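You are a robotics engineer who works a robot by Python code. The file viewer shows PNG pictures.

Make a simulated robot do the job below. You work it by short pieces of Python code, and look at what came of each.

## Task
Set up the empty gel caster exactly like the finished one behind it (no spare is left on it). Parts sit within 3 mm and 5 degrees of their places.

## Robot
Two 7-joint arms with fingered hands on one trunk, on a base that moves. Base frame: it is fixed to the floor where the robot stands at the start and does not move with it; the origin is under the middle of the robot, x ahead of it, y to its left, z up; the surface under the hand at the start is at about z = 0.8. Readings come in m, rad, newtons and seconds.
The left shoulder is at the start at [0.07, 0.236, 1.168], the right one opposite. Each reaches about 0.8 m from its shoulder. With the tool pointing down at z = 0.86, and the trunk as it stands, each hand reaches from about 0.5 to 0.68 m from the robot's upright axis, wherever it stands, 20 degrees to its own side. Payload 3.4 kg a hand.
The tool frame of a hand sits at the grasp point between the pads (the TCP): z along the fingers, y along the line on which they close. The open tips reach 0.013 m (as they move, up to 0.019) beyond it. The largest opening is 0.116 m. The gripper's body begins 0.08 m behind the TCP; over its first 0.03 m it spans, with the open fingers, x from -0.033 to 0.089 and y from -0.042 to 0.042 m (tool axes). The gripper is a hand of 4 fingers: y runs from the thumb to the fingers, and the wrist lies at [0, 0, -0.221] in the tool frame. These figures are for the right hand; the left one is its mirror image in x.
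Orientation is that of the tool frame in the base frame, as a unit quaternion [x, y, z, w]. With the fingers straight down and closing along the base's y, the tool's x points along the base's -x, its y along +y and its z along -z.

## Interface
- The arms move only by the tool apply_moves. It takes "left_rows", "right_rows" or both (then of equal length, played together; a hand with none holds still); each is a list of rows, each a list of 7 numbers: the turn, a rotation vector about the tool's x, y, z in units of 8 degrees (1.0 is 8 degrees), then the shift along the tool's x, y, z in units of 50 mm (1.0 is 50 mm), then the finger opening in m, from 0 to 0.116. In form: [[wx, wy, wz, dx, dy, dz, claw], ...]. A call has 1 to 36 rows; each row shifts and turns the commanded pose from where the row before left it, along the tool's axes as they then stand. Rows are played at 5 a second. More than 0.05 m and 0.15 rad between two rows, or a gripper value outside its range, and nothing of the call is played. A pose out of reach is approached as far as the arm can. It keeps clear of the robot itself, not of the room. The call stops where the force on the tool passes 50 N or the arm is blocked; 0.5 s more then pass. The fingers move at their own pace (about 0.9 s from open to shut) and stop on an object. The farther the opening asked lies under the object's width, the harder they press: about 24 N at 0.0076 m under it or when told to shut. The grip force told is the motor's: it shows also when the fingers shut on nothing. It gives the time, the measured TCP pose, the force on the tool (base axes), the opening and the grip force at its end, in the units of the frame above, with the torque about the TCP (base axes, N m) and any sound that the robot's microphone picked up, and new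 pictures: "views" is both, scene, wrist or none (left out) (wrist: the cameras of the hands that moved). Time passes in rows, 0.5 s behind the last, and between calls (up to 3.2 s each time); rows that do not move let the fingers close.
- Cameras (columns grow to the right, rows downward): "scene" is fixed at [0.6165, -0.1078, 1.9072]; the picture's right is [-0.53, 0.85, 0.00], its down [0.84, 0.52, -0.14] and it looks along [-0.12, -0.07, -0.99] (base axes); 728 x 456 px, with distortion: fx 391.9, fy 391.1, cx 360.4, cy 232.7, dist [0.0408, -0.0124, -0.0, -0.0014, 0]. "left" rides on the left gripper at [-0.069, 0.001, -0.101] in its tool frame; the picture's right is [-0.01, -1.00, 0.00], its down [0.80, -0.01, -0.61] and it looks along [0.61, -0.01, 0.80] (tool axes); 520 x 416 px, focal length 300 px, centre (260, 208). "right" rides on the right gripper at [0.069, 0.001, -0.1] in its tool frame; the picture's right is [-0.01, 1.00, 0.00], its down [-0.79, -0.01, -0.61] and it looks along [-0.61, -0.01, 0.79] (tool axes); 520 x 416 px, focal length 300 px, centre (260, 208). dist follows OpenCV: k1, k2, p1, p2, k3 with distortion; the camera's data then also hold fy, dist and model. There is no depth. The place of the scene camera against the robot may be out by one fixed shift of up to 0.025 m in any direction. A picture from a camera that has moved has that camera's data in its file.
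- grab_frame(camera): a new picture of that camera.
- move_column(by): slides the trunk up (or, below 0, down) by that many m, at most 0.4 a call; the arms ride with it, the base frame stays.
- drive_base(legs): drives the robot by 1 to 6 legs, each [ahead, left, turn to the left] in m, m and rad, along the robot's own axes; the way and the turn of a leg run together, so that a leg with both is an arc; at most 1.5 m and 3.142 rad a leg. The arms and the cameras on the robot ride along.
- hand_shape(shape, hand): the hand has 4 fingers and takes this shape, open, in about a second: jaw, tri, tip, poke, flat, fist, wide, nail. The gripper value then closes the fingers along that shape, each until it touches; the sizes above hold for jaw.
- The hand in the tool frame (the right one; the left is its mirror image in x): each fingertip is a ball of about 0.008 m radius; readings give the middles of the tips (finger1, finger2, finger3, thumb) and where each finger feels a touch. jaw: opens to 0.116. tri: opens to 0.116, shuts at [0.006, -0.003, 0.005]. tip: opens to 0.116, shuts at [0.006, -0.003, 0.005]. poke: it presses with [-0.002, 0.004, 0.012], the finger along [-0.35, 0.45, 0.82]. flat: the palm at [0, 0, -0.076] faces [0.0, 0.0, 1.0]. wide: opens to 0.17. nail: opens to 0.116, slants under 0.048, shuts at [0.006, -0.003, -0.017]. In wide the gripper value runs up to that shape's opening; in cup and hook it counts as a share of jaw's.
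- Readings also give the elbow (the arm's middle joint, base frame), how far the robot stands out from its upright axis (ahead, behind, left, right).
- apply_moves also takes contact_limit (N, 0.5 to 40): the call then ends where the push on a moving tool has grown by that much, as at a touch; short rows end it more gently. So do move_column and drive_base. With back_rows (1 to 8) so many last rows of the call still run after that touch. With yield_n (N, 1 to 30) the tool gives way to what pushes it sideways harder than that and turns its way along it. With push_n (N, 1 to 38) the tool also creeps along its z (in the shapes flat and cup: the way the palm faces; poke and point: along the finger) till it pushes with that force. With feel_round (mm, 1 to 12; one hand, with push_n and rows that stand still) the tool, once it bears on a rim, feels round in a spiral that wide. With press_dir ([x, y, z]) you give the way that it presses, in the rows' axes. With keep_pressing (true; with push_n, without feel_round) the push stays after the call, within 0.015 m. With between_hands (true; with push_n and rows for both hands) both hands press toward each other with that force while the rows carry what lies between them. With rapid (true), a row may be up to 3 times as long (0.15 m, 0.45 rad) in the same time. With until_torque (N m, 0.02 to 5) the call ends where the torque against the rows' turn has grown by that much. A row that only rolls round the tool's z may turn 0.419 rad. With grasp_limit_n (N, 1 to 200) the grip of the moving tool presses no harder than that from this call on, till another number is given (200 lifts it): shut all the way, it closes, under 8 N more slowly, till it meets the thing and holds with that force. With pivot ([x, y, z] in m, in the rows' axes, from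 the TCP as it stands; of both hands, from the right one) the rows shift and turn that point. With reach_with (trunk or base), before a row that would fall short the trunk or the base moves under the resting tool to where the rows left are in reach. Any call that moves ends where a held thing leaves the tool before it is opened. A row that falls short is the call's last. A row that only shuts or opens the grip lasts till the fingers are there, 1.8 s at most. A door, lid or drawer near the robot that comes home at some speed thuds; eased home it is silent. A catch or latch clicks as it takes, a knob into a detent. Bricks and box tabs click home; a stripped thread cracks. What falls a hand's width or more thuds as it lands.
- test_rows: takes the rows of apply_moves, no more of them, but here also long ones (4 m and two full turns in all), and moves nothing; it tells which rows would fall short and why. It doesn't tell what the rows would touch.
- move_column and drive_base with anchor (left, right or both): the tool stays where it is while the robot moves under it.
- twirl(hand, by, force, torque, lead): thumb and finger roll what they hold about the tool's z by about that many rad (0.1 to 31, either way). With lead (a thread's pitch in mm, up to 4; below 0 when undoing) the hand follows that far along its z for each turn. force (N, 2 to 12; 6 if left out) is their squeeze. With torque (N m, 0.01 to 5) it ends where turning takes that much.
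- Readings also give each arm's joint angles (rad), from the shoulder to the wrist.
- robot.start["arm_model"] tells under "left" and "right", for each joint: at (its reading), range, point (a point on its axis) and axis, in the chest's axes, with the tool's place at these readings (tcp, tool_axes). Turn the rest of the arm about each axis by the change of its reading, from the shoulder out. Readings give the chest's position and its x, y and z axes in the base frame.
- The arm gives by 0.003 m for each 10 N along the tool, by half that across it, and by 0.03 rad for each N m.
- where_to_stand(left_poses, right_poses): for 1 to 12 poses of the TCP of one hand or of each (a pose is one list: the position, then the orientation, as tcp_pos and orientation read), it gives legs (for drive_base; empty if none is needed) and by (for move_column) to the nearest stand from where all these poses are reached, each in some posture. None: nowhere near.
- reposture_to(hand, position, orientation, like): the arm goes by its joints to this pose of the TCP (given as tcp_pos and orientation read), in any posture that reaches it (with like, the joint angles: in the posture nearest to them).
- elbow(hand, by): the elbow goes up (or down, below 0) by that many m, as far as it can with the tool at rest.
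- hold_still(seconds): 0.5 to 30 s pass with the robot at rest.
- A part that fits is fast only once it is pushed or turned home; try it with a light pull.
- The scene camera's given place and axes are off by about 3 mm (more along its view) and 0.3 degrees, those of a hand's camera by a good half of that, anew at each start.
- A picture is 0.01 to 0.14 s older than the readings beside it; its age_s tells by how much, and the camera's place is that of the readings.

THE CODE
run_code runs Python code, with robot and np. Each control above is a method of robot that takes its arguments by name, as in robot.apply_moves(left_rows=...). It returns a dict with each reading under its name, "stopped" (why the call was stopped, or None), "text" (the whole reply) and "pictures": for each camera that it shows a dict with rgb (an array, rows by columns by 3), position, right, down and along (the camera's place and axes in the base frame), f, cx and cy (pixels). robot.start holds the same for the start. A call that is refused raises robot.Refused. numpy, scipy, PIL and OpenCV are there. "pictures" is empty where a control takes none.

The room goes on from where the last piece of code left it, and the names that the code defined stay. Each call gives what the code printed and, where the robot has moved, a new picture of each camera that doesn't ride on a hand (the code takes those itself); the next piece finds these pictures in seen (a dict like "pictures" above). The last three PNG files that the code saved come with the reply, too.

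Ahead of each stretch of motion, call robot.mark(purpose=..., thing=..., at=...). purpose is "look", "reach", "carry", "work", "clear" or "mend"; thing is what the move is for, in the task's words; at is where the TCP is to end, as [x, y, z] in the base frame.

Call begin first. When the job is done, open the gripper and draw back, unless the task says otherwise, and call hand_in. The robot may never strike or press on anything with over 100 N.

Request:
begin()

```text
The code runs in /workdir/runs/start0.
t: 0.0
left_tcp_pos: [0.4038, -0.0819, 1.0549]
left_orientation: [0.0, 1.0, 0.0, -0.001]
left_ft_force: [0.3, 0.3, -1.0]
left_ft_torque: [0.04, -0.01, -0.04]
left_finger_gap: 0.1161
left_finger_force: 0.0
left_shape: jaw
left_fingertips: [[-0.0186, 0.0666, 0.0051], [0.019, 0.0655, 0.0051], [0.0182, -0.0662, 0.0057], [-0.0187, -0.0663, 0.0044]]
left_joint angles: [1.747, 0.026, -1.424, 1.457, -1.412, 1.738, -0.113]
left_elbow: [0.34, 0.2133, 1.2204]
right_tcp_pos: [0.3798, -0.454, 1.1221]
right_orientation: [0.0, 1.0, 0.001, -0.001]
right_ft_force: [0.2, -0.3, -0.2]
right_ft_torque: [0.0, 0.0, 0.01]
right_finger_gap: 0.1159
right_finger_force: 0.0
right_shape: jaw
right_fingertips: [[0.0187, 0.0656, 0.005], [-0.0187, 0.0667, 0.0048], [-0.0187, -0.0658, 0.0065], [0.0187, -0.0656, 0.0044]]
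right_joint angles: [0.07, 1.836, 0.286, 1.749, 1.908, -1.862, -1.314]
right_elbow: [0.0901, -0.4981, 1.2489]
trunk travel left (down, up): [-0.675, 0.265]
robot x, y, heading: [0.0011, -0.0008, 0.001]
stands out: [0.499, 0.263, 0.29, 0.565]
chest position: [0.0027, -0.0019, 1.1689]
chest axes: [[1.0, 0.0, -0.0023], [0.0, 1.0, 0.0019], [0.0023, -0.0019, 1.0]]
at 0 s; pictures: scene
```

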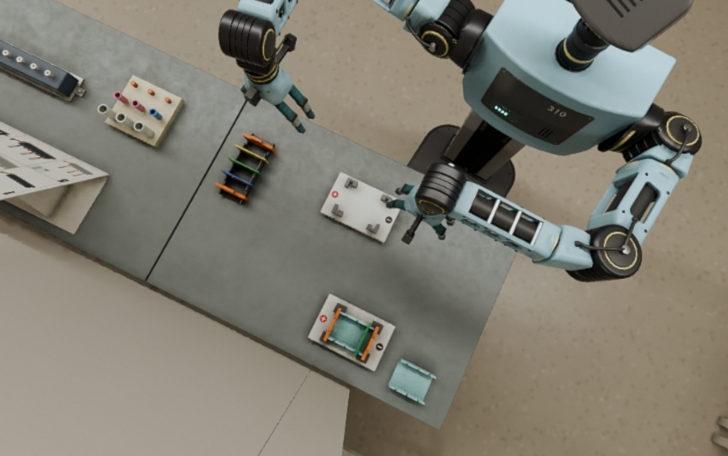

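```python
from PIL import Image
import cv2
print(robot.start.keys())
print(robot.start['text'] if 'text' in robot.start else '')
s=robot.grab_frame(camera='scene')
print(s.keys())
sc=s['pictures']['scene']
print({k:v for k,v in sc.items() if k!='rgb'})
def crop(p,box,sc_,name):
    im=Image.fromarray(p['rgb']).crop(box)
    im=im.resize((int(im.width*sc_),int(im.height*sc_)),Image.LANCZOS); im.save(name)
crop(sc,(290,270,460,420),6,'a.png')
l=robot.grab_frame(camera='left')['pictures']['left']
r=robot.grab_frame(camera='right')['pictures']['right']
crop(l,(0,0,520,416),2,'l.png');crop(r,(0,0,520,416),2,'r.png')
```

```text
dict_keys(['stopped', 'text', 't', 'left_tcp_pos', 'left_orientation', 'left_ft_force', 'left_ft_torque', 'left_finger_gap', 'left_finger_force', 'left_shape', 'left_fingertips', 'left_joint angles', 'left_elbow', 'right_tcp_pos', 'right_orientation', 'right_ft_force', 'right_ft_torque', 'right_finger_gap', 'right_finger_force', 'right_shape', 'right_fingertips', 'right_joint angles', 'right_elbow', 'trunk travel left (down, up)', 'robot x, y, heading', 'stands out', 'chest position', 'chest axes', 'pictures', 'arm_model'])
t: 0.0
left_tcp_pos: [0.4038, -0.0819, 1.0549]
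left_orientation: [0.0, 1.0, 0.0, -0.001]
left_ft_force: [0.3, 0.3, -1.0]
left_ft_torque: [0.04, -0.01, -0.04]
left_finger_gap: 0.1161
left_finger_force: 0.0
left_shape: jaw
left_fingertips: [[-0.0186, 0.0666, 0.0051], [0.019, 0.0655, 0.0051], [0.0182, -0.0662, 0.0057], [-0.0187, -0.0663, 0.0044]]
left_joint angles: [1.747, 0.026, -1.424, 1.457, -1.412, 1.738, -0.113]
left_elbow: [0.34, 0.2133, 1.2204]
right_tcp_pos: [0.3798, -0.454, 1.1221]
right_orientation: [0.0, 1.0, 0.001, -0.001]
right_ft_force: [0.2, -0.3, -0.2]
right_ft_torque: [0.0, 0.0, 0.01]
right_finger_gap: 0.1159
right_finger_force: 0.0
right_shape: jaw
right_fingertips: [[0.0187, 0.0656, 0.005], [-0.0187, 0.0667, 0.0048], [-0.0187, -0.0658, 0.0065], [0.0187, -0.0656, 0.0044]]
right_joint angles: [0.07, 1.836, 0.286, 1.749, 1.908, -1.862, -1.314]
right_elbow: [0.0901, -0.4981, 1.2489]
trunk travel left (down, up): [-0.675, 0.265]
robot x, y, heading: [0.0011, -0.0008, 0.001]
stands out: [0.499, 0.263, 0.29, 0.565]
chest position: [0.0027, -0.0019, 1.1689]
chest axes: [[1.0, 0.0, -0.0023], [0.0, 1.0, 0.0019], [0.0023, -0.0019, 1.0]]
dict_keys(['stopped', 'text', 'taken', 'pictures'])
{'position': array([ 0.6165, -0.1078,  1.9072]), 'right': array([-0.5295,  0.8483,  0.    ]), 'down': array([ 0.8402,  0.5245, -0.1377]), 'along': array([-0.1168, -0.0729, -0.9905]), 'f': 391.9, 'cx': 360.4, 'cy': 232.7, 'fy': 391.1, 'dist': array([ 0.0408, -0.0124, -0.    , -0.0014,  0.    ]), 'model': 'radial', 'age_s': 0.048}
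at 0 s; pictures: a.png, l.png, r.png
```

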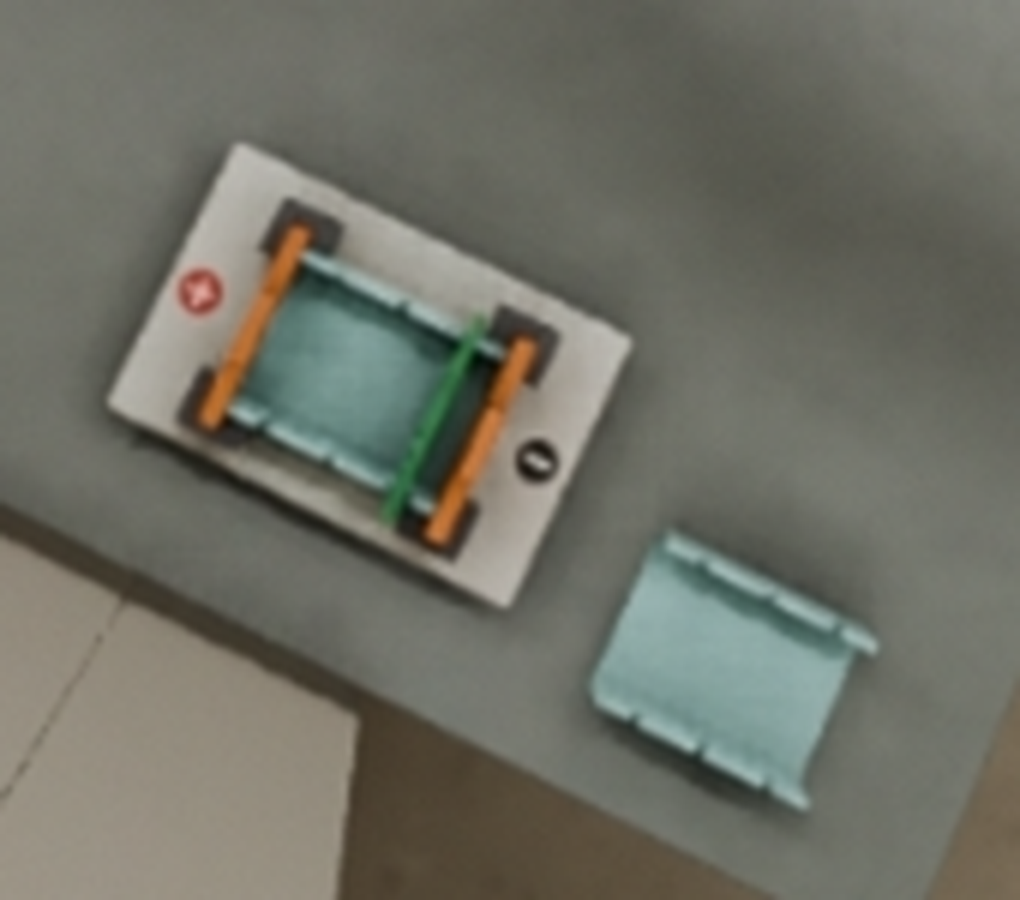

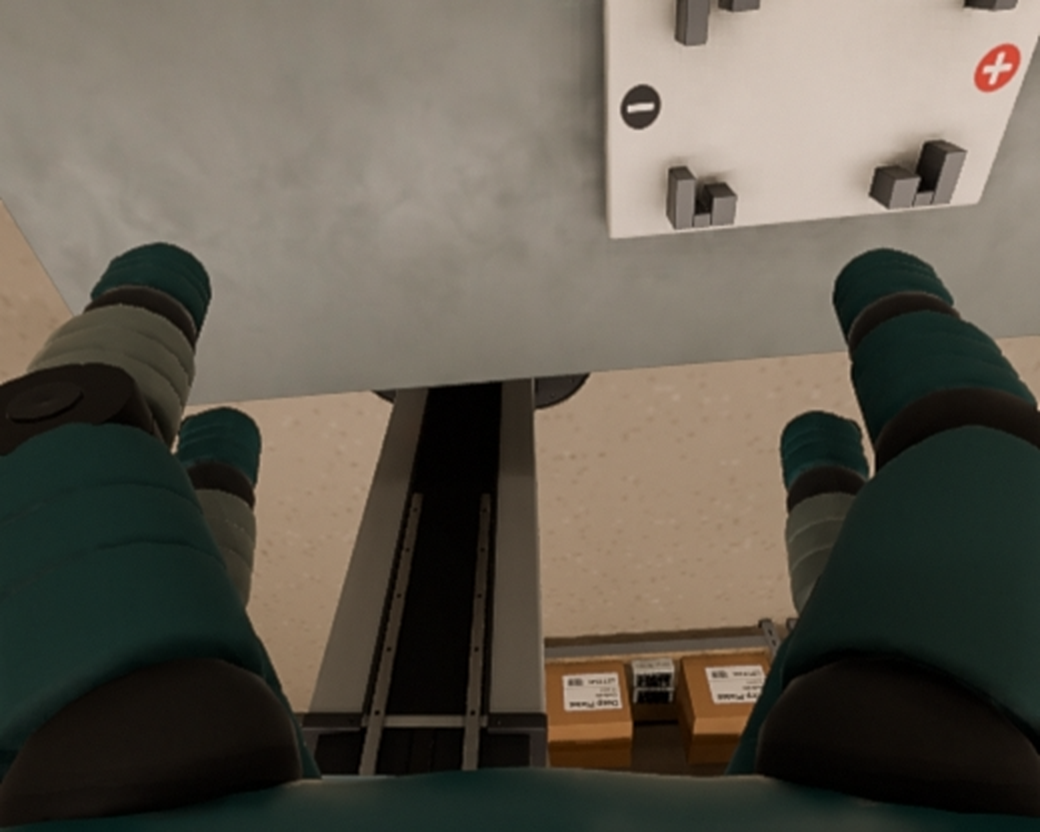

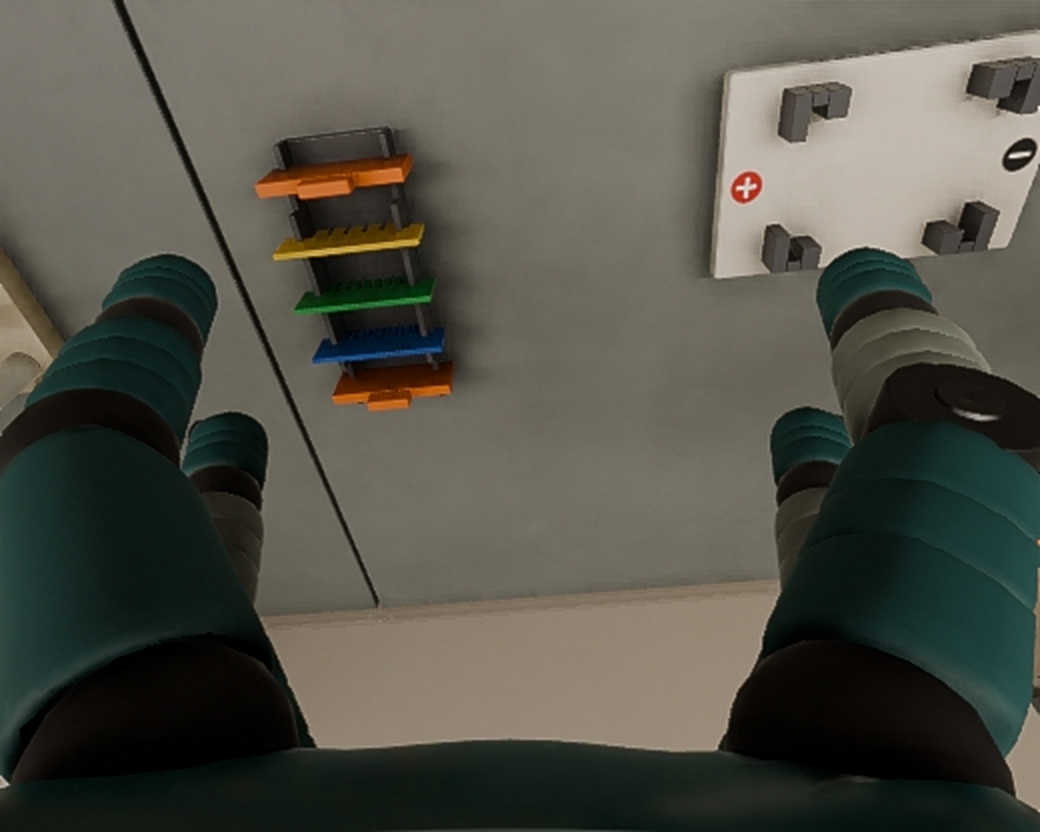

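```python
from scipy.spatial.transform import Rotation as Rot
def avg(cam,n=8):
    ps=[robot.grab_frame(camera=cam)['pictures'][cam] for _ in range(n)]
    p=dict(ps[-1]); p['rgb']=np.clip(np.mean([q['rgb'].astype(float) for q in ps],0)+.5,0,255).astype(np.uint8)
    return p
def Kd(p):
    K=np.array([[p['f'],0,p['cx']],[0,p.get('fy',p['f']),p['cy']],[0,0,1.]])
    d=np.array(p.get('dist',np.zeros(5)),float)
    return K,d
def Rc(p): return np.array([p['right'],p['down'],p['along']]).T
def ray(p,u,v):
    K,d=Kd(p)
    x=cv2.undistortPoints(np.array([[[u,v]]],float),K,d)[0,0]
    r=Rc(p)@np.array([x[0],x[1],1.]); return r/np.linalg.norm(r)
def onz(p,u,v,z):
    r=ray(p,u,v); o=np.array(p['position']); return o+r*(z-o[2])/r[2]
def proj(p,X):
    X=np.atleast_2d(X); K,d=Kd(p)
    c=(X-np.array(p['position']))@Rc(p)
    return cv2.projectPoints(c,np.zeros(3),np.zeros(3),K,d)[0][:,0]
def tri(obs):
    A=np.zeros((3,3));b=np.zeros(3)
    for p,u,v in obs:
        r=ray(p,u,v);M=np.eye(3)-np.outer(r,r);A+=M;b+=M@np.array(p['position'])
    X=np.linalg.solve(A,b)
    return X,[np.round(proj(p,X)[0]-[u,v],2) for p,u,v in obs]
from PIL import ImageDraw
def zoom(p,box,k,name,grid=10,pts=None,gam=1.0,segs=None):
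    a=p['rgb']
    if gam!=1: a=(255*(a/255.)**gam).astype(np.uint8)
    im=Image.fromarray(a).crop(box)
    im=im.resize((im.width*k,im.height*k),Image.BICUBIC)
    d=ImageDraw.Draw(im)
    f=lambda u,v:((u-box[0]+.5)*k,(v-box[1]+.5)*k)
    if grid:
        for u in range(-(-box[0]//grid)*grid,box[2],grid):
            x=f(u,0)[0]; d.line([x,0,x,8],fill=(255,255,0)); d.text((x+2,8),str(u),fill=(255,255,0))
        for v in range(-(-box[1]//grid)*grid,box[3],grid):
            y=f(0,v)[1]; d.line([0,y,8,y],fill=(255,255,0)); d.text((10,y-5),str(v),fill=(255,255,0))
    if pts is not None:
        for u,v in pts:
            x,y=f(u,v); d.ellipse([x-2,y-2,x+2,y+2],outline=(255,0,255))
    if segs is not None:
        for a_,b_ in segs:
            d.line([*f(*a_),*f(*b_)],fill=(255,0,255))
    im.save(name)
S0=avg('scene',12);L0=avg('left');R0=avg('right')
for p in (L0,R0): print({k:v for k,v in p.items() if k!='rgb'})
zoom(R0,(110,50,250,215),7,'a.png',gam=.8)
zoom(R0,(345,5,520,150),6,'b.png',gam=.8)
zoom(L0,(295,0,520,130),5,'c.png',gam=.8)
```

```text
{'position': array([ 0.4732, -0.0804,  1.154 ]), 'right': array([ 8.6e-03, -1.0e+00, -7.0e-04]), 'down': array([-0.7945, -0.0072,  0.6073]), 'along': array([-0.6073, -0.0047, -0.7945]), 'f': 300.2, 'cx': 260.0, 'cy': 208.0, 'age_s': 0.028}
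{'position': array([ 0.3118, -0.4531,  1.2227]), 'right': array([ 0.0091,  1.    , -0.    ]), 'down': array([ 0.7955, -0.0072,  0.6059]), 'along': array([ 0.6059, -0.0056, -0.7955]), 'f': 300.2, 'cx': 260.0, 'cy': 208.0, 'age_s': 0.039}
at 0 s; pictures: a.png, b.png, c.png
```

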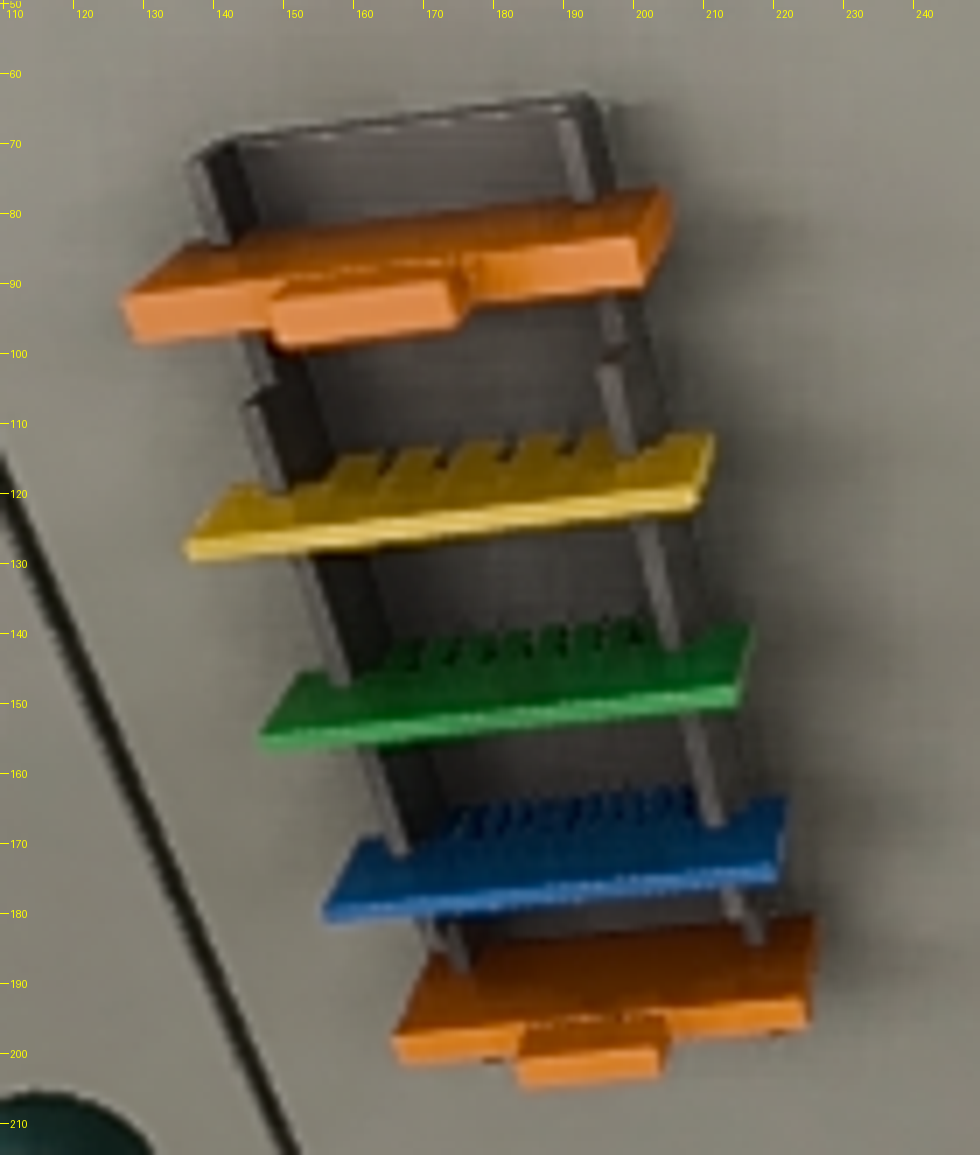

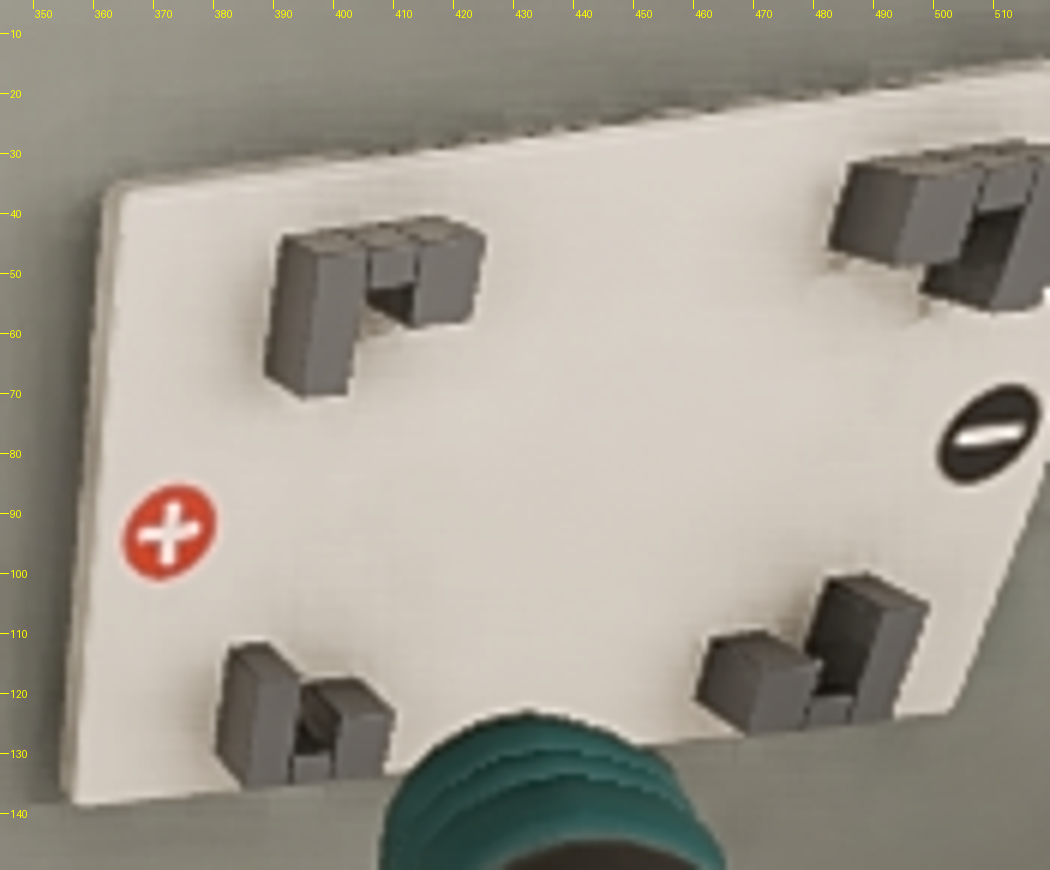

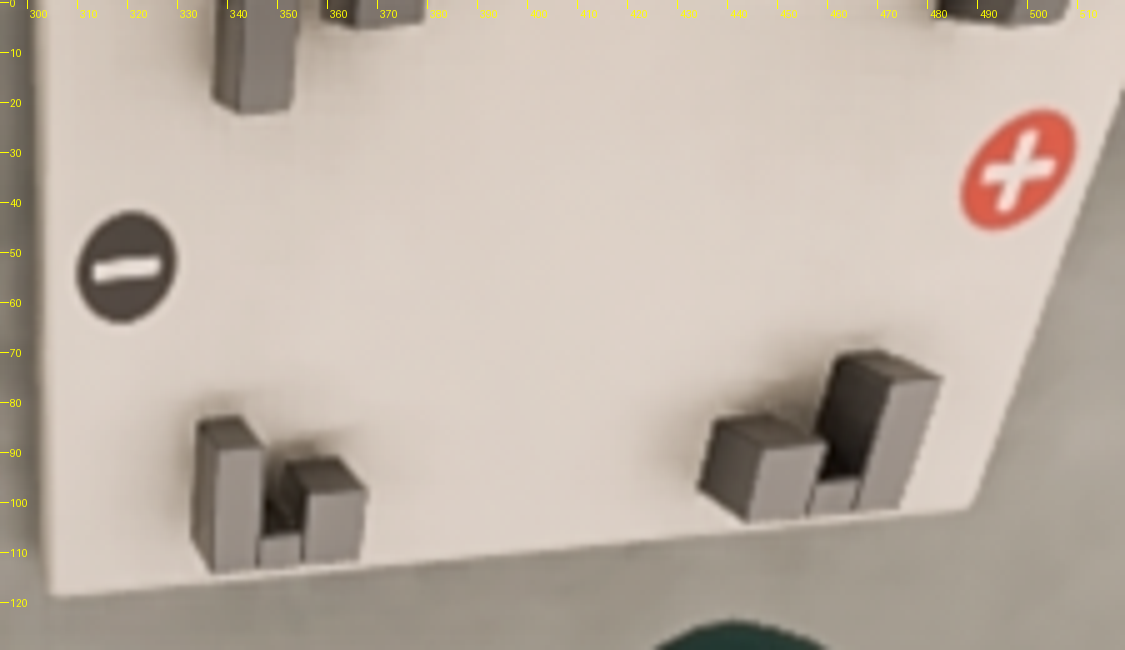

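```python
zoom(S0,(300,285,445,415),8,'a.png',gam=.9)
zoom(S0,(310,162,410,252),10,'b.png',gam=.9)
zoom(S0,(205,122,290,212),11,'c.png',gam=.8)
```

```text
at 0 s; pictures: a.png, b.png, c.png
```

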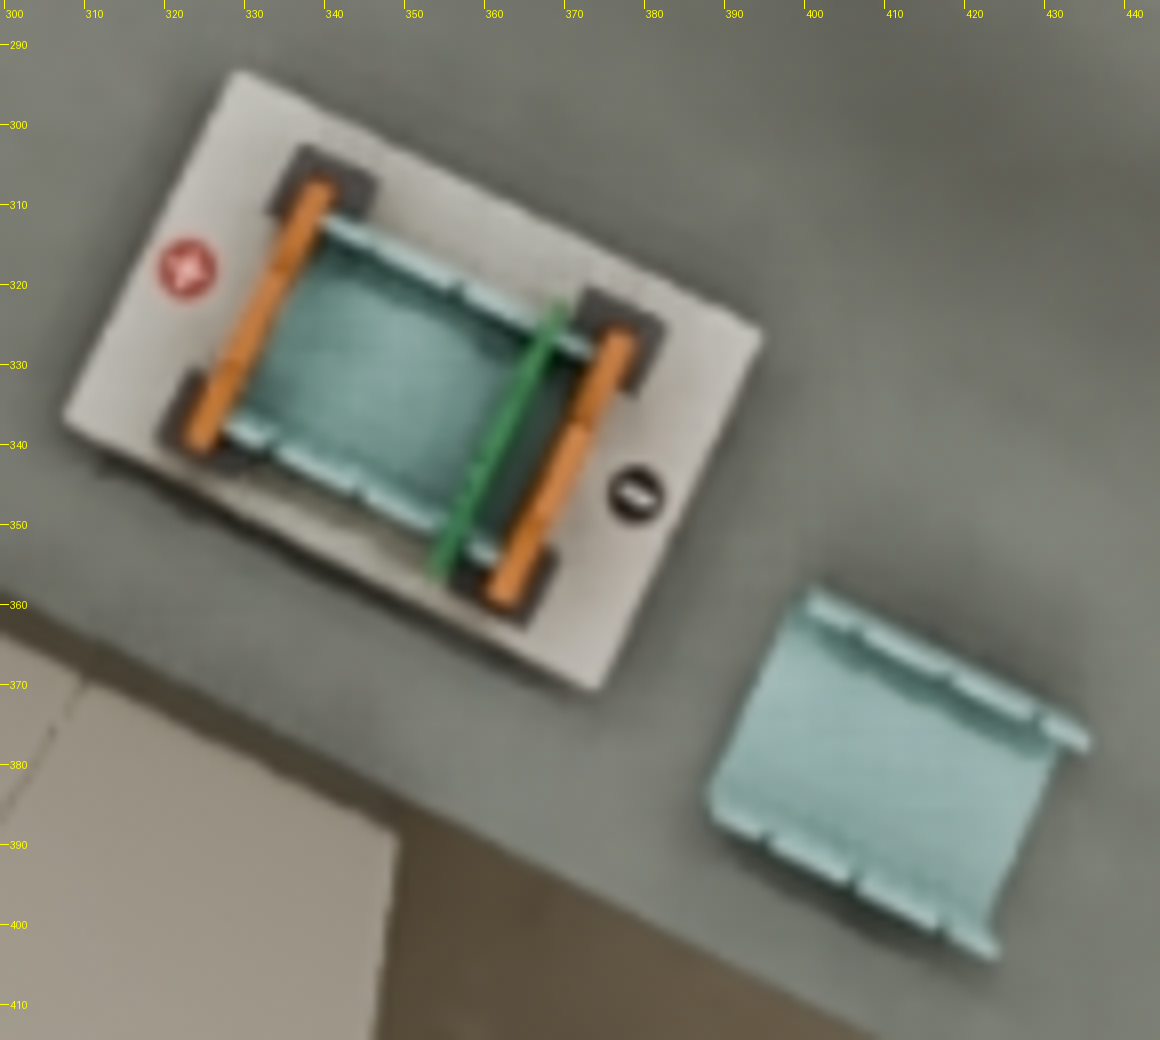

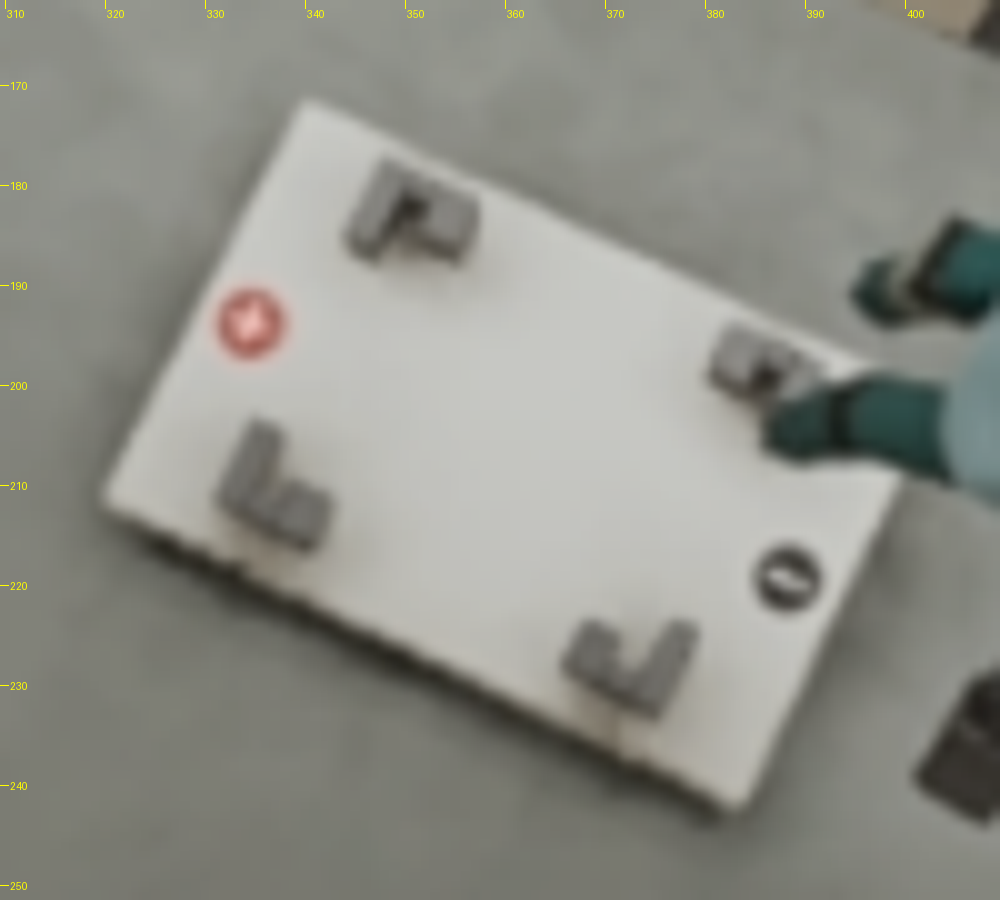

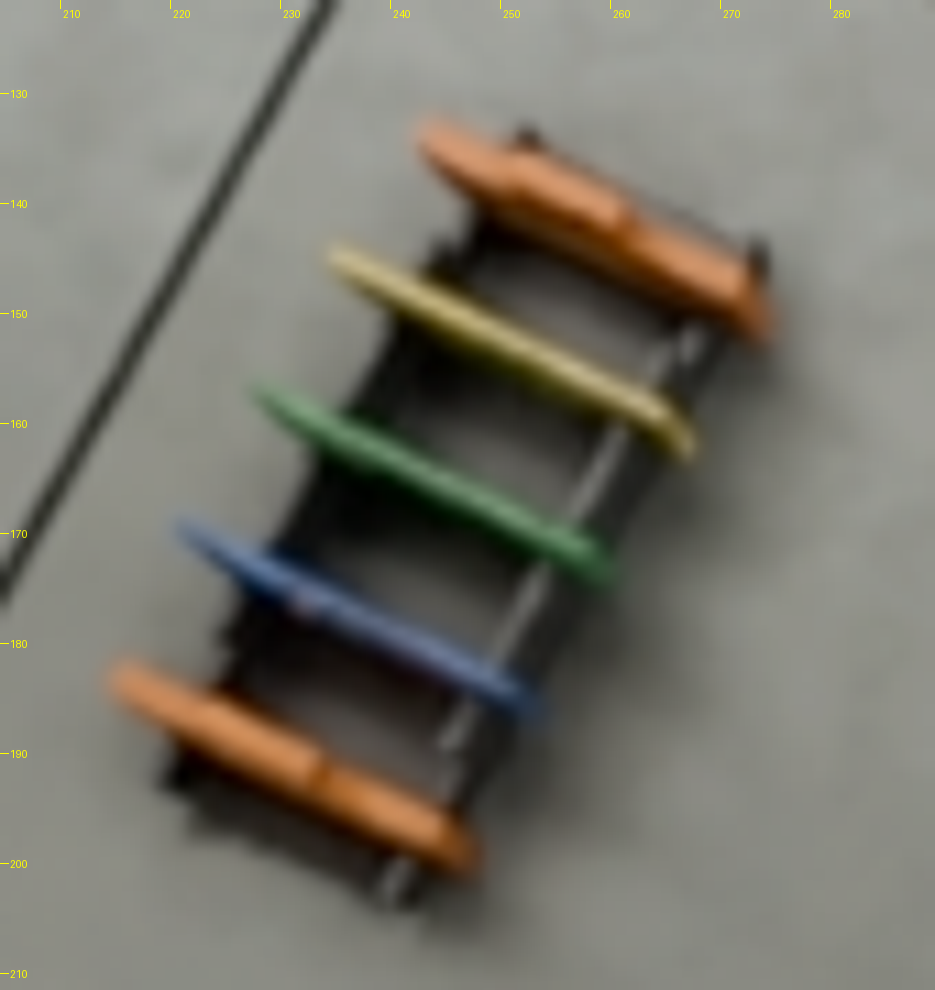

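```python
np.set_printoptions(precision=4,suppress=True,linewidth=150)
def Z(box,k): return lambda x,y:(box[0]+x/k-.5,box[1]+y/k-.5)
zr=Z((345,5),6); zl=Z((295,0),5); zs=Z((310,162),10)
feat={'plus':[(170,532),(1018,170),(251,324)],'minus':[(989,434),(127,268),(787,578)],
'corner near+':[(116,186),(972,507),(306,98)],
'post near+ outer top corner':[(317,250),(899,507),None],
'post near+ outer top inner-end':[(302,398),(941,378),None],
'post near+ inner top':[(472,320),(763,447),None],
'post near+ inner top2':[(485,236),(748,522),None],
'post near- inner top':[(903,263),(367,488),None],
'post near- inner top2':[(917,172),(360,561),None],
}
for k,(a,b,c) in feat.items():
    o=[(R0,*zr(*a)),(L0,*zl(*b))]
    X,e=tri(o); print(k,X,e, (onz(S0,*zs(*c),X[2])-X) if c else '')
```

```text
plus [ 0.4319 -0.3085  0.8231] [array([-0.61,  1.15]), array([-1.38,  1.59])] [0.0012 0.0001 0.    ]
minus [ 0.4134 -0.1402  0.8214] [array([-0.79,  0.84]), array([-0.55,  1.14])] [ 0.0013 -0.0014  0.    ]
corner near+ [ 0.3669 -0.3324  0.8197] [array([-0.82,  1.48]), array([-1.22,  1.38])] [0.0014 0.0012 0.    ]
post near+ outer top corner [ 0.3744 -0.2996  0.8435] [array([-0.82,  1.31]), array([-1.09,  1.29])] 
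post near+ outer top inner-end [ 0.3997 -0.296   0.8447] [array([-0.59,  0.97]), array([-0.95,  1.11])] 
post near+ inner top [ 0.3863 -0.267   0.8441] [array([-0.74,  1.07]), array([-0.88,  1.15])] 
post near+ inner top2 [ 0.3718 -0.2693  0.8447] [array([-0.68,  0.97]), array([-0.73,  0.96])] 
post near- inner top [ 0.3774 -0.1896  0.8445] [array([-1.22,  1.34]), array([-0.85,  1.45])] 
post near- inner top2 [ 0.3623 -0.1924  0.8426] [array([-0.86,  0.94]), array([-0.54,  0.92])]
at 0 s; pictures: none, as the robot has not moved
```

```python
zrr=Z((110,50),7); zsr=Z((205,122),11); zsf=Z((300,285),8)
print('rack top edges')
rk={'dam1 L':((130,320),(428,134)),'dam1 R':((638,263),(748,290)),'dam1 tab L':((276,326),(512,160)),'dam1 tab R':((455,303),(627,212)),
'yel L':((188,550),(332,252)),'yel R':((694,499),(668,414)),
'grn L':((262,742),(252,386)),'grn R':((738,697),(590,550)),
'blu L':((325,913),(180,524)),'blu R':((776,872),(520,692)),
'dam2 L':((396,1048),(112,672)),'dam2 R':((808,1011),(450,835)),'dam2 tab L':((518,1071),(200,703)),'dam2 tab R':((662,1060),(318,765))}
for k,(a,b) in rk.items():
    print(k,*tri([(R0,*zrr(*a)),(S0,*zsr(*b))]))
print('empty caster corners')
for q in [(306,98),(102,498),(742,812)]: print(onz(S0,*zs(*q),.821))
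print('finished')
for q in [(237,68),(764,333),(598,692),(62,417),(187,269),(636,494)]: print(onz(S0,*zsf(*q),.821))
print('dams/comb tops')
for z in (.85,.86):
  for q in [(322,183),(198,447),(623,333),(498,604),(563,305),(435,577)]: print(onz(S0,*zsf(*q),z))
print('tray walls in finished')
for q in [(322,222),(458,293),(592,353),(228,428),(270,447),(357,493),(495,557)]: print(onz(S0,*zsf(*q),.85))
print('tray')
for z in (.83,.84):
  for q in [(808,598),(858,633),(948,678),(1040,718),(1090,743),(712,812),(765,840),(855,884),(943,930),(998,953)]: print(onz(S0,*zsf(*q),z))
```

```text
rack top edges
dam1 L [ 0.4252 -0.6182  0.8393] [array([ 0.49, -0.11]), array([-0.21, -0.12])]
dam1 R [ 0.4164 -0.5265  0.838 ] [array([ 0.56, -0.32]), array([-0.3 , -0.06])]
dam1 tab L [ 0.4223 -0.5881  0.8543] [array([-0.41,  0.12]), array([0.16, 0.08])]
dam1 tab R [ 0.4184 -0.556   0.855 ] [array([-0.1 ,  0.03]), array([0.03, 0.02])]
yel L [ 0.4655 -0.6169  0.8462] [array([-0.21,  0.05]), array([0.08, 0.05])]
yel R [ 0.4559 -0.5206  0.8478] [array([-0.17,  0.08]), array([0.07, 0.03])]
grn L [ 0.5055 -0.6131  0.8464] [array([-0.68,  0.18]), array([0.31, 0.18])]
grn R [ 0.4959 -0.517   0.848 ] [array([-0.46,  0.22]), array([0.24, 0.07])]
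blu L [ 0.545  -0.6085  0.8467] [array([-0.19,  0.05]), array([0.08, 0.05])]
blu R [ 0.5359 -0.5126  0.8465] [array([ 0.06, -0.03]), array([-0.04, -0.01])]
dam2 L [ 0.5854 -0.6039  0.8393] [array([-0.47,  0.15]), array([0.25, 0.13])]
dam2 R [ 0.5755 -0.5095  0.8396] [array([ 0.19, -0.09]), array([-0.13, -0.04])]
dam2 tab L [ 0.5807 -0.573   0.8552] [array([-0.85,  0.31]), array([0.47, 0.22])]
dam2 tab R [ 0.5784 -0.5408  0.8542] [array([-0.3 ,  0.12]), array([0.17, 0.07])]
empty caster corners
[ 0.3686 -0.3309  0.821 ]
[ 0.4974 -0.3173  0.821 ]
[ 0.4779 -0.1177  0.821 ]
finished
[ 0.6753 -0.1719  0.821 ]
[0.6555 0.0269 0.821 ]
[0.784  0.0403 0.821 ]
[ 0.8038 -0.1592  0.821 ]
[ 0.7408 -0.1499  0.821 ]
[0.7232 0.0178 0.821 ]
dams/comb tops
[ 0.6905 -0.126   0.85  ]
[ 0.7834 -0.1149  0.85  ]
[ 0.679 -0.016  0.85 ]
[ 0.7734 -0.0055  0.85  ]
[ 0.6818 -0.0375  0.85  ]
[ 0.7771 -0.0273  0.85  ]
[ 0.6898 -0.1258  0.86  ]
[ 0.7818 -0.1148  0.86  ]
[ 0.6784 -0.0169  0.86  ]
[ 0.7719 -0.0065  0.86  ]
[ 0.6812 -0.0382  0.86  ]
[ 0.7756 -0.0281  0.86  ]
tray walls in finished
[ 0.7012 -0.1192  0.85  ]
[ 0.6969 -0.0689  0.85  ]
[ 0.6899 -0.0213  0.85  ]
[ 0.7731 -0.1098  0.85  ]
[ 0.771  -0.0949  0.85  ]
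[ 0.7682 -0.063   0.85  ]
[ 0.7615 -0.0141  0.85  ]
tray
[0.7205 0.0823 0.83  ]
[0.7212 0.1021 0.83  ]
[0.7177 0.1344 0.83  ]
[0.7124 0.1664 0.83  ]
[0.7104 0.1842 0.83  ]
[0.7947 0.0904 0.83  ]
[0.7929 0.1096 0.83  ]
[0.789  0.1415 0.83  ]
[0.7859 0.173  0.83  ]
[0.7825 0.1917 0.83  ]
[0.7195 0.0806 0.84  ]
[0.7203 0.1001 0.84  ]
[0.7167 0.1322 0.84  ]
[0.7115 0.1639 0.84  ]
[0.7096 0.1815 0.84  ]
[0.7931 0.0886 0.84  ]
[0.7913 0.1076 0.84  ]
[0.7874 0.1392 0.84  ]
[0.7843 0.1704 0.84  ]
[0.7809 0.1889 0.84  ]
at 0 s; pictures: none, as the robot has not moved
```

```python
am=robot.start['arm_model']
for h in am:
    print(h, am[h] if not isinstance(am[h],dict) else '')
    if isinstance(am[h],dict):
        for k,v in am[h].items(): print('  ',k,v)
print('table edge', [onz(S0,*q,.805) for q in [(250,96),(405,166),(515,254),(441,428),(150,283)]])
print([onz(L0,*q,.805) for q in [(100,202),(300,186),(510,168)]])
def Rdown(yaw):
    return Rot.from_euler('z',yaw,degrees=True)*Rot.from_quat([0,1,0,0])
def pose(p,yaw): return list(p)+list(Rdown(yaw).as_quat())
for yaw in (95.7,-84.3):
    print(yaw,robot.where_to_stand(left_poses=[pose([.751,.135,.83],yaw),pose([.751,.135,.93],yaw)])['text'])
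    print(yaw,robot.where_to_stand(left_poses=[pose([.751,.135,.83],yaw),pose([.423,-.224,.84],yaw)])['text'])
    print(yaw,robot.where_to_stand(left_poses=[pose([.423,-.224,.84],yaw)])['text'])
    print(yaw,'R',robot.where_to_stand(right_poses=[pose([.42,-.572,.85],yaw),pose([.58,-.557,.85],yaw),pose([.418,-.17,.86],5.7),pose([.43,-.28,.86],5.7)])['text'])
```

```text
left 
   at [1.74707, 0.02583, -1.42384, 1.45718, -1.41197, 1.73817, -0.11292]
   range [[-1.15192, 2.96706], [-0.40143, 2.56563], [-2.56563, 2.56563], [0.03491, 2.51327], [-2.86234, 2.86234], [-2.00713, 2.00713], [-3.00197, 3.00197]]
   point [[0.0673, 0.1714, -0.0001], [0.0673, 0.2383, -0.0002], [0.148, 0.2404, 0.0144], [0.3363, 0.2171, 0.0527], [0.3751, 0.126, 0.0737], [0.3979, -0.0761, 0.1087], [0.3981, -0.0763, 0.0537]]
   axis [[0.0, -1.0, 0.0019], [-0.1776, 0.0019, 0.9841], [-0.9838, -0.0261, -0.1775], [0.1794, -0.1482, -0.9726], [-0.1107, 0.9793, -0.1696], [0.9936, 0.1129, 0.0034], [-0.0037, 0.0026, 1.0]]
   slides [False, False, False, False, False, False, False]
   tcp [0.3988, -0.0767, -0.1127]
   tool_axes [[-1.0, -0.0002, -0.0037], [-0.0002, 1.0, -0.0026], [0.0037, -0.0026, -1.0]]
right 
   at [0.06946, 1.83591, 0.28676, 1.74795, 1.90695, -1.86157, -1.31458]
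   range [[-1.15192, 2.96706], [-0.40143, 2.56563], [-2.56563, 2.56563], [0.03491, 2.51327], [-2.86234, 2.86234], [-2.00713, 2.00713], [-3.00197, 3.00197]]
   point [[0.0673, -0.167, 0.0006], [0.0673, -0.2339, 0.0007], [0.0657, -0.313, 0.0223], [0.089, -0.4955, 0.0824], [0.1831, -0.4987, 0.1197], [0.3742, -0.4485, 0.1794], [0.3744, -0.4486, 0.1244]]
   axis [[0.0, -1.0, 0.0019], [-0.9974, -0.0001, -0.0718], [-0.0188, -0.9646, 0.2632], [-0.3486, 0.253, 0.9025], [0.9257, 0.2436, 0.2893], [0.2534, -0.9673, 0.0037], [0.0036, -0.0029, -1.0]]
   slides [False, False, False, False, False, False, False]
   tcp [0.375, -0.4491, -0.042]
   tool_axes [[-1.0, 0.0, -0.0036], [0.0, 1.0, -0.0029], [0.0036, -0.0029, -1.0]]
table edge [array([ 0.3122, -0.6824,  0.805 ]), array([ 0.2517, -0.1828,  0.805 ]), array([0.3081, 0.211 , 0.805 ]), array([0.8149, 0.2665, 0.805 ]), array([ 0.9122, -0.6061,  0.805 ])]
[array([0.2152, 0.1483, 0.805 ]), array([ 0.2453, -0.1376,  0.805 ]), array([ 0.2763, -0.4137,  0.805 ])]
95.7 legs: [[0.225, -0.15, 0.0]]
by: -0.1
95.7 legs: [[0.225, -0.15, 0.0]]
by: -0.1
95.7 legs: [[0.075, -0.15, 0.0]]
by: 0.0
95.7 R legs: [[0.15, -0.15, 0.0]]
by: 0.0
-84.3 legs: [[0.225, -0.15, 0.0]]
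by: -0.1
-84.3 legs: [[0.225, -0.15, 0.0]]
by: -0.1
-84.3 legs: [[0.075, -0.15, 0.0]]
by: 0.0
-84.3 R legs: [[0.15, -0.15, 0.0]]
by: 0.0
at 0 s; pictures: scene
```

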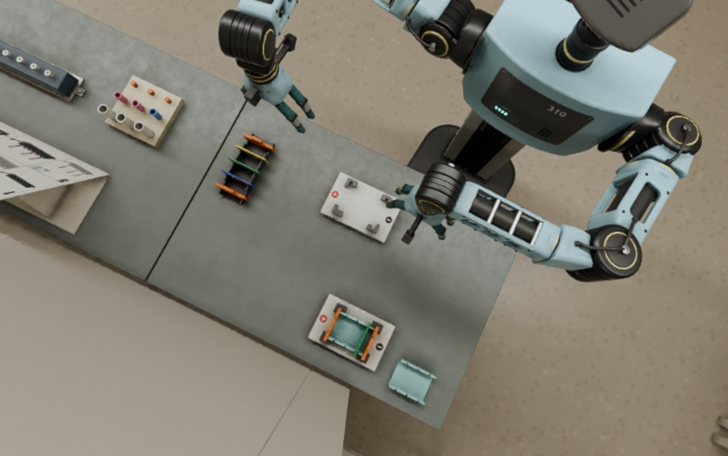

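```python
zoom(L0,(130,170,330,400),4,'a.png',gam=.6)
zoom(S0,(390,0,690,260),4,'b.png',gam=.6,grid=20)
for q in [(197,197),(157,355),(267,192),(271,355),(214,197),(180,355),(251,192),(248,355)]:
    r=ray(L0,*q); print(q,r,r[1]/r[0])
```

```text
(197, 197) [-0.5672  0.2009 -0.7987] -0.3541837244799033
(157, 355) [-0.8576  0.2874 -0.4264] -0.3351147556328445
(267, 192) [-0.5638 -0.0276 -0.8255] 0.048931085342710595
(271, 355) [-0.894  -0.0403 -0.4462] 0.04504670036650481
(214, 197) [-0.5724  0.147  -0.8067] -0.2567620078134107
(180, 355) [-0.8722  0.2256 -0.434 ] -0.2586157367787208
(251, 192) [-0.5641  0.0256 -0.8253] -0.04540548428347862
(248, 355) [-0.8945  0.0285 -0.4461] -0.031853154360190976
at 0 s; pictures: a.png, b.png
```

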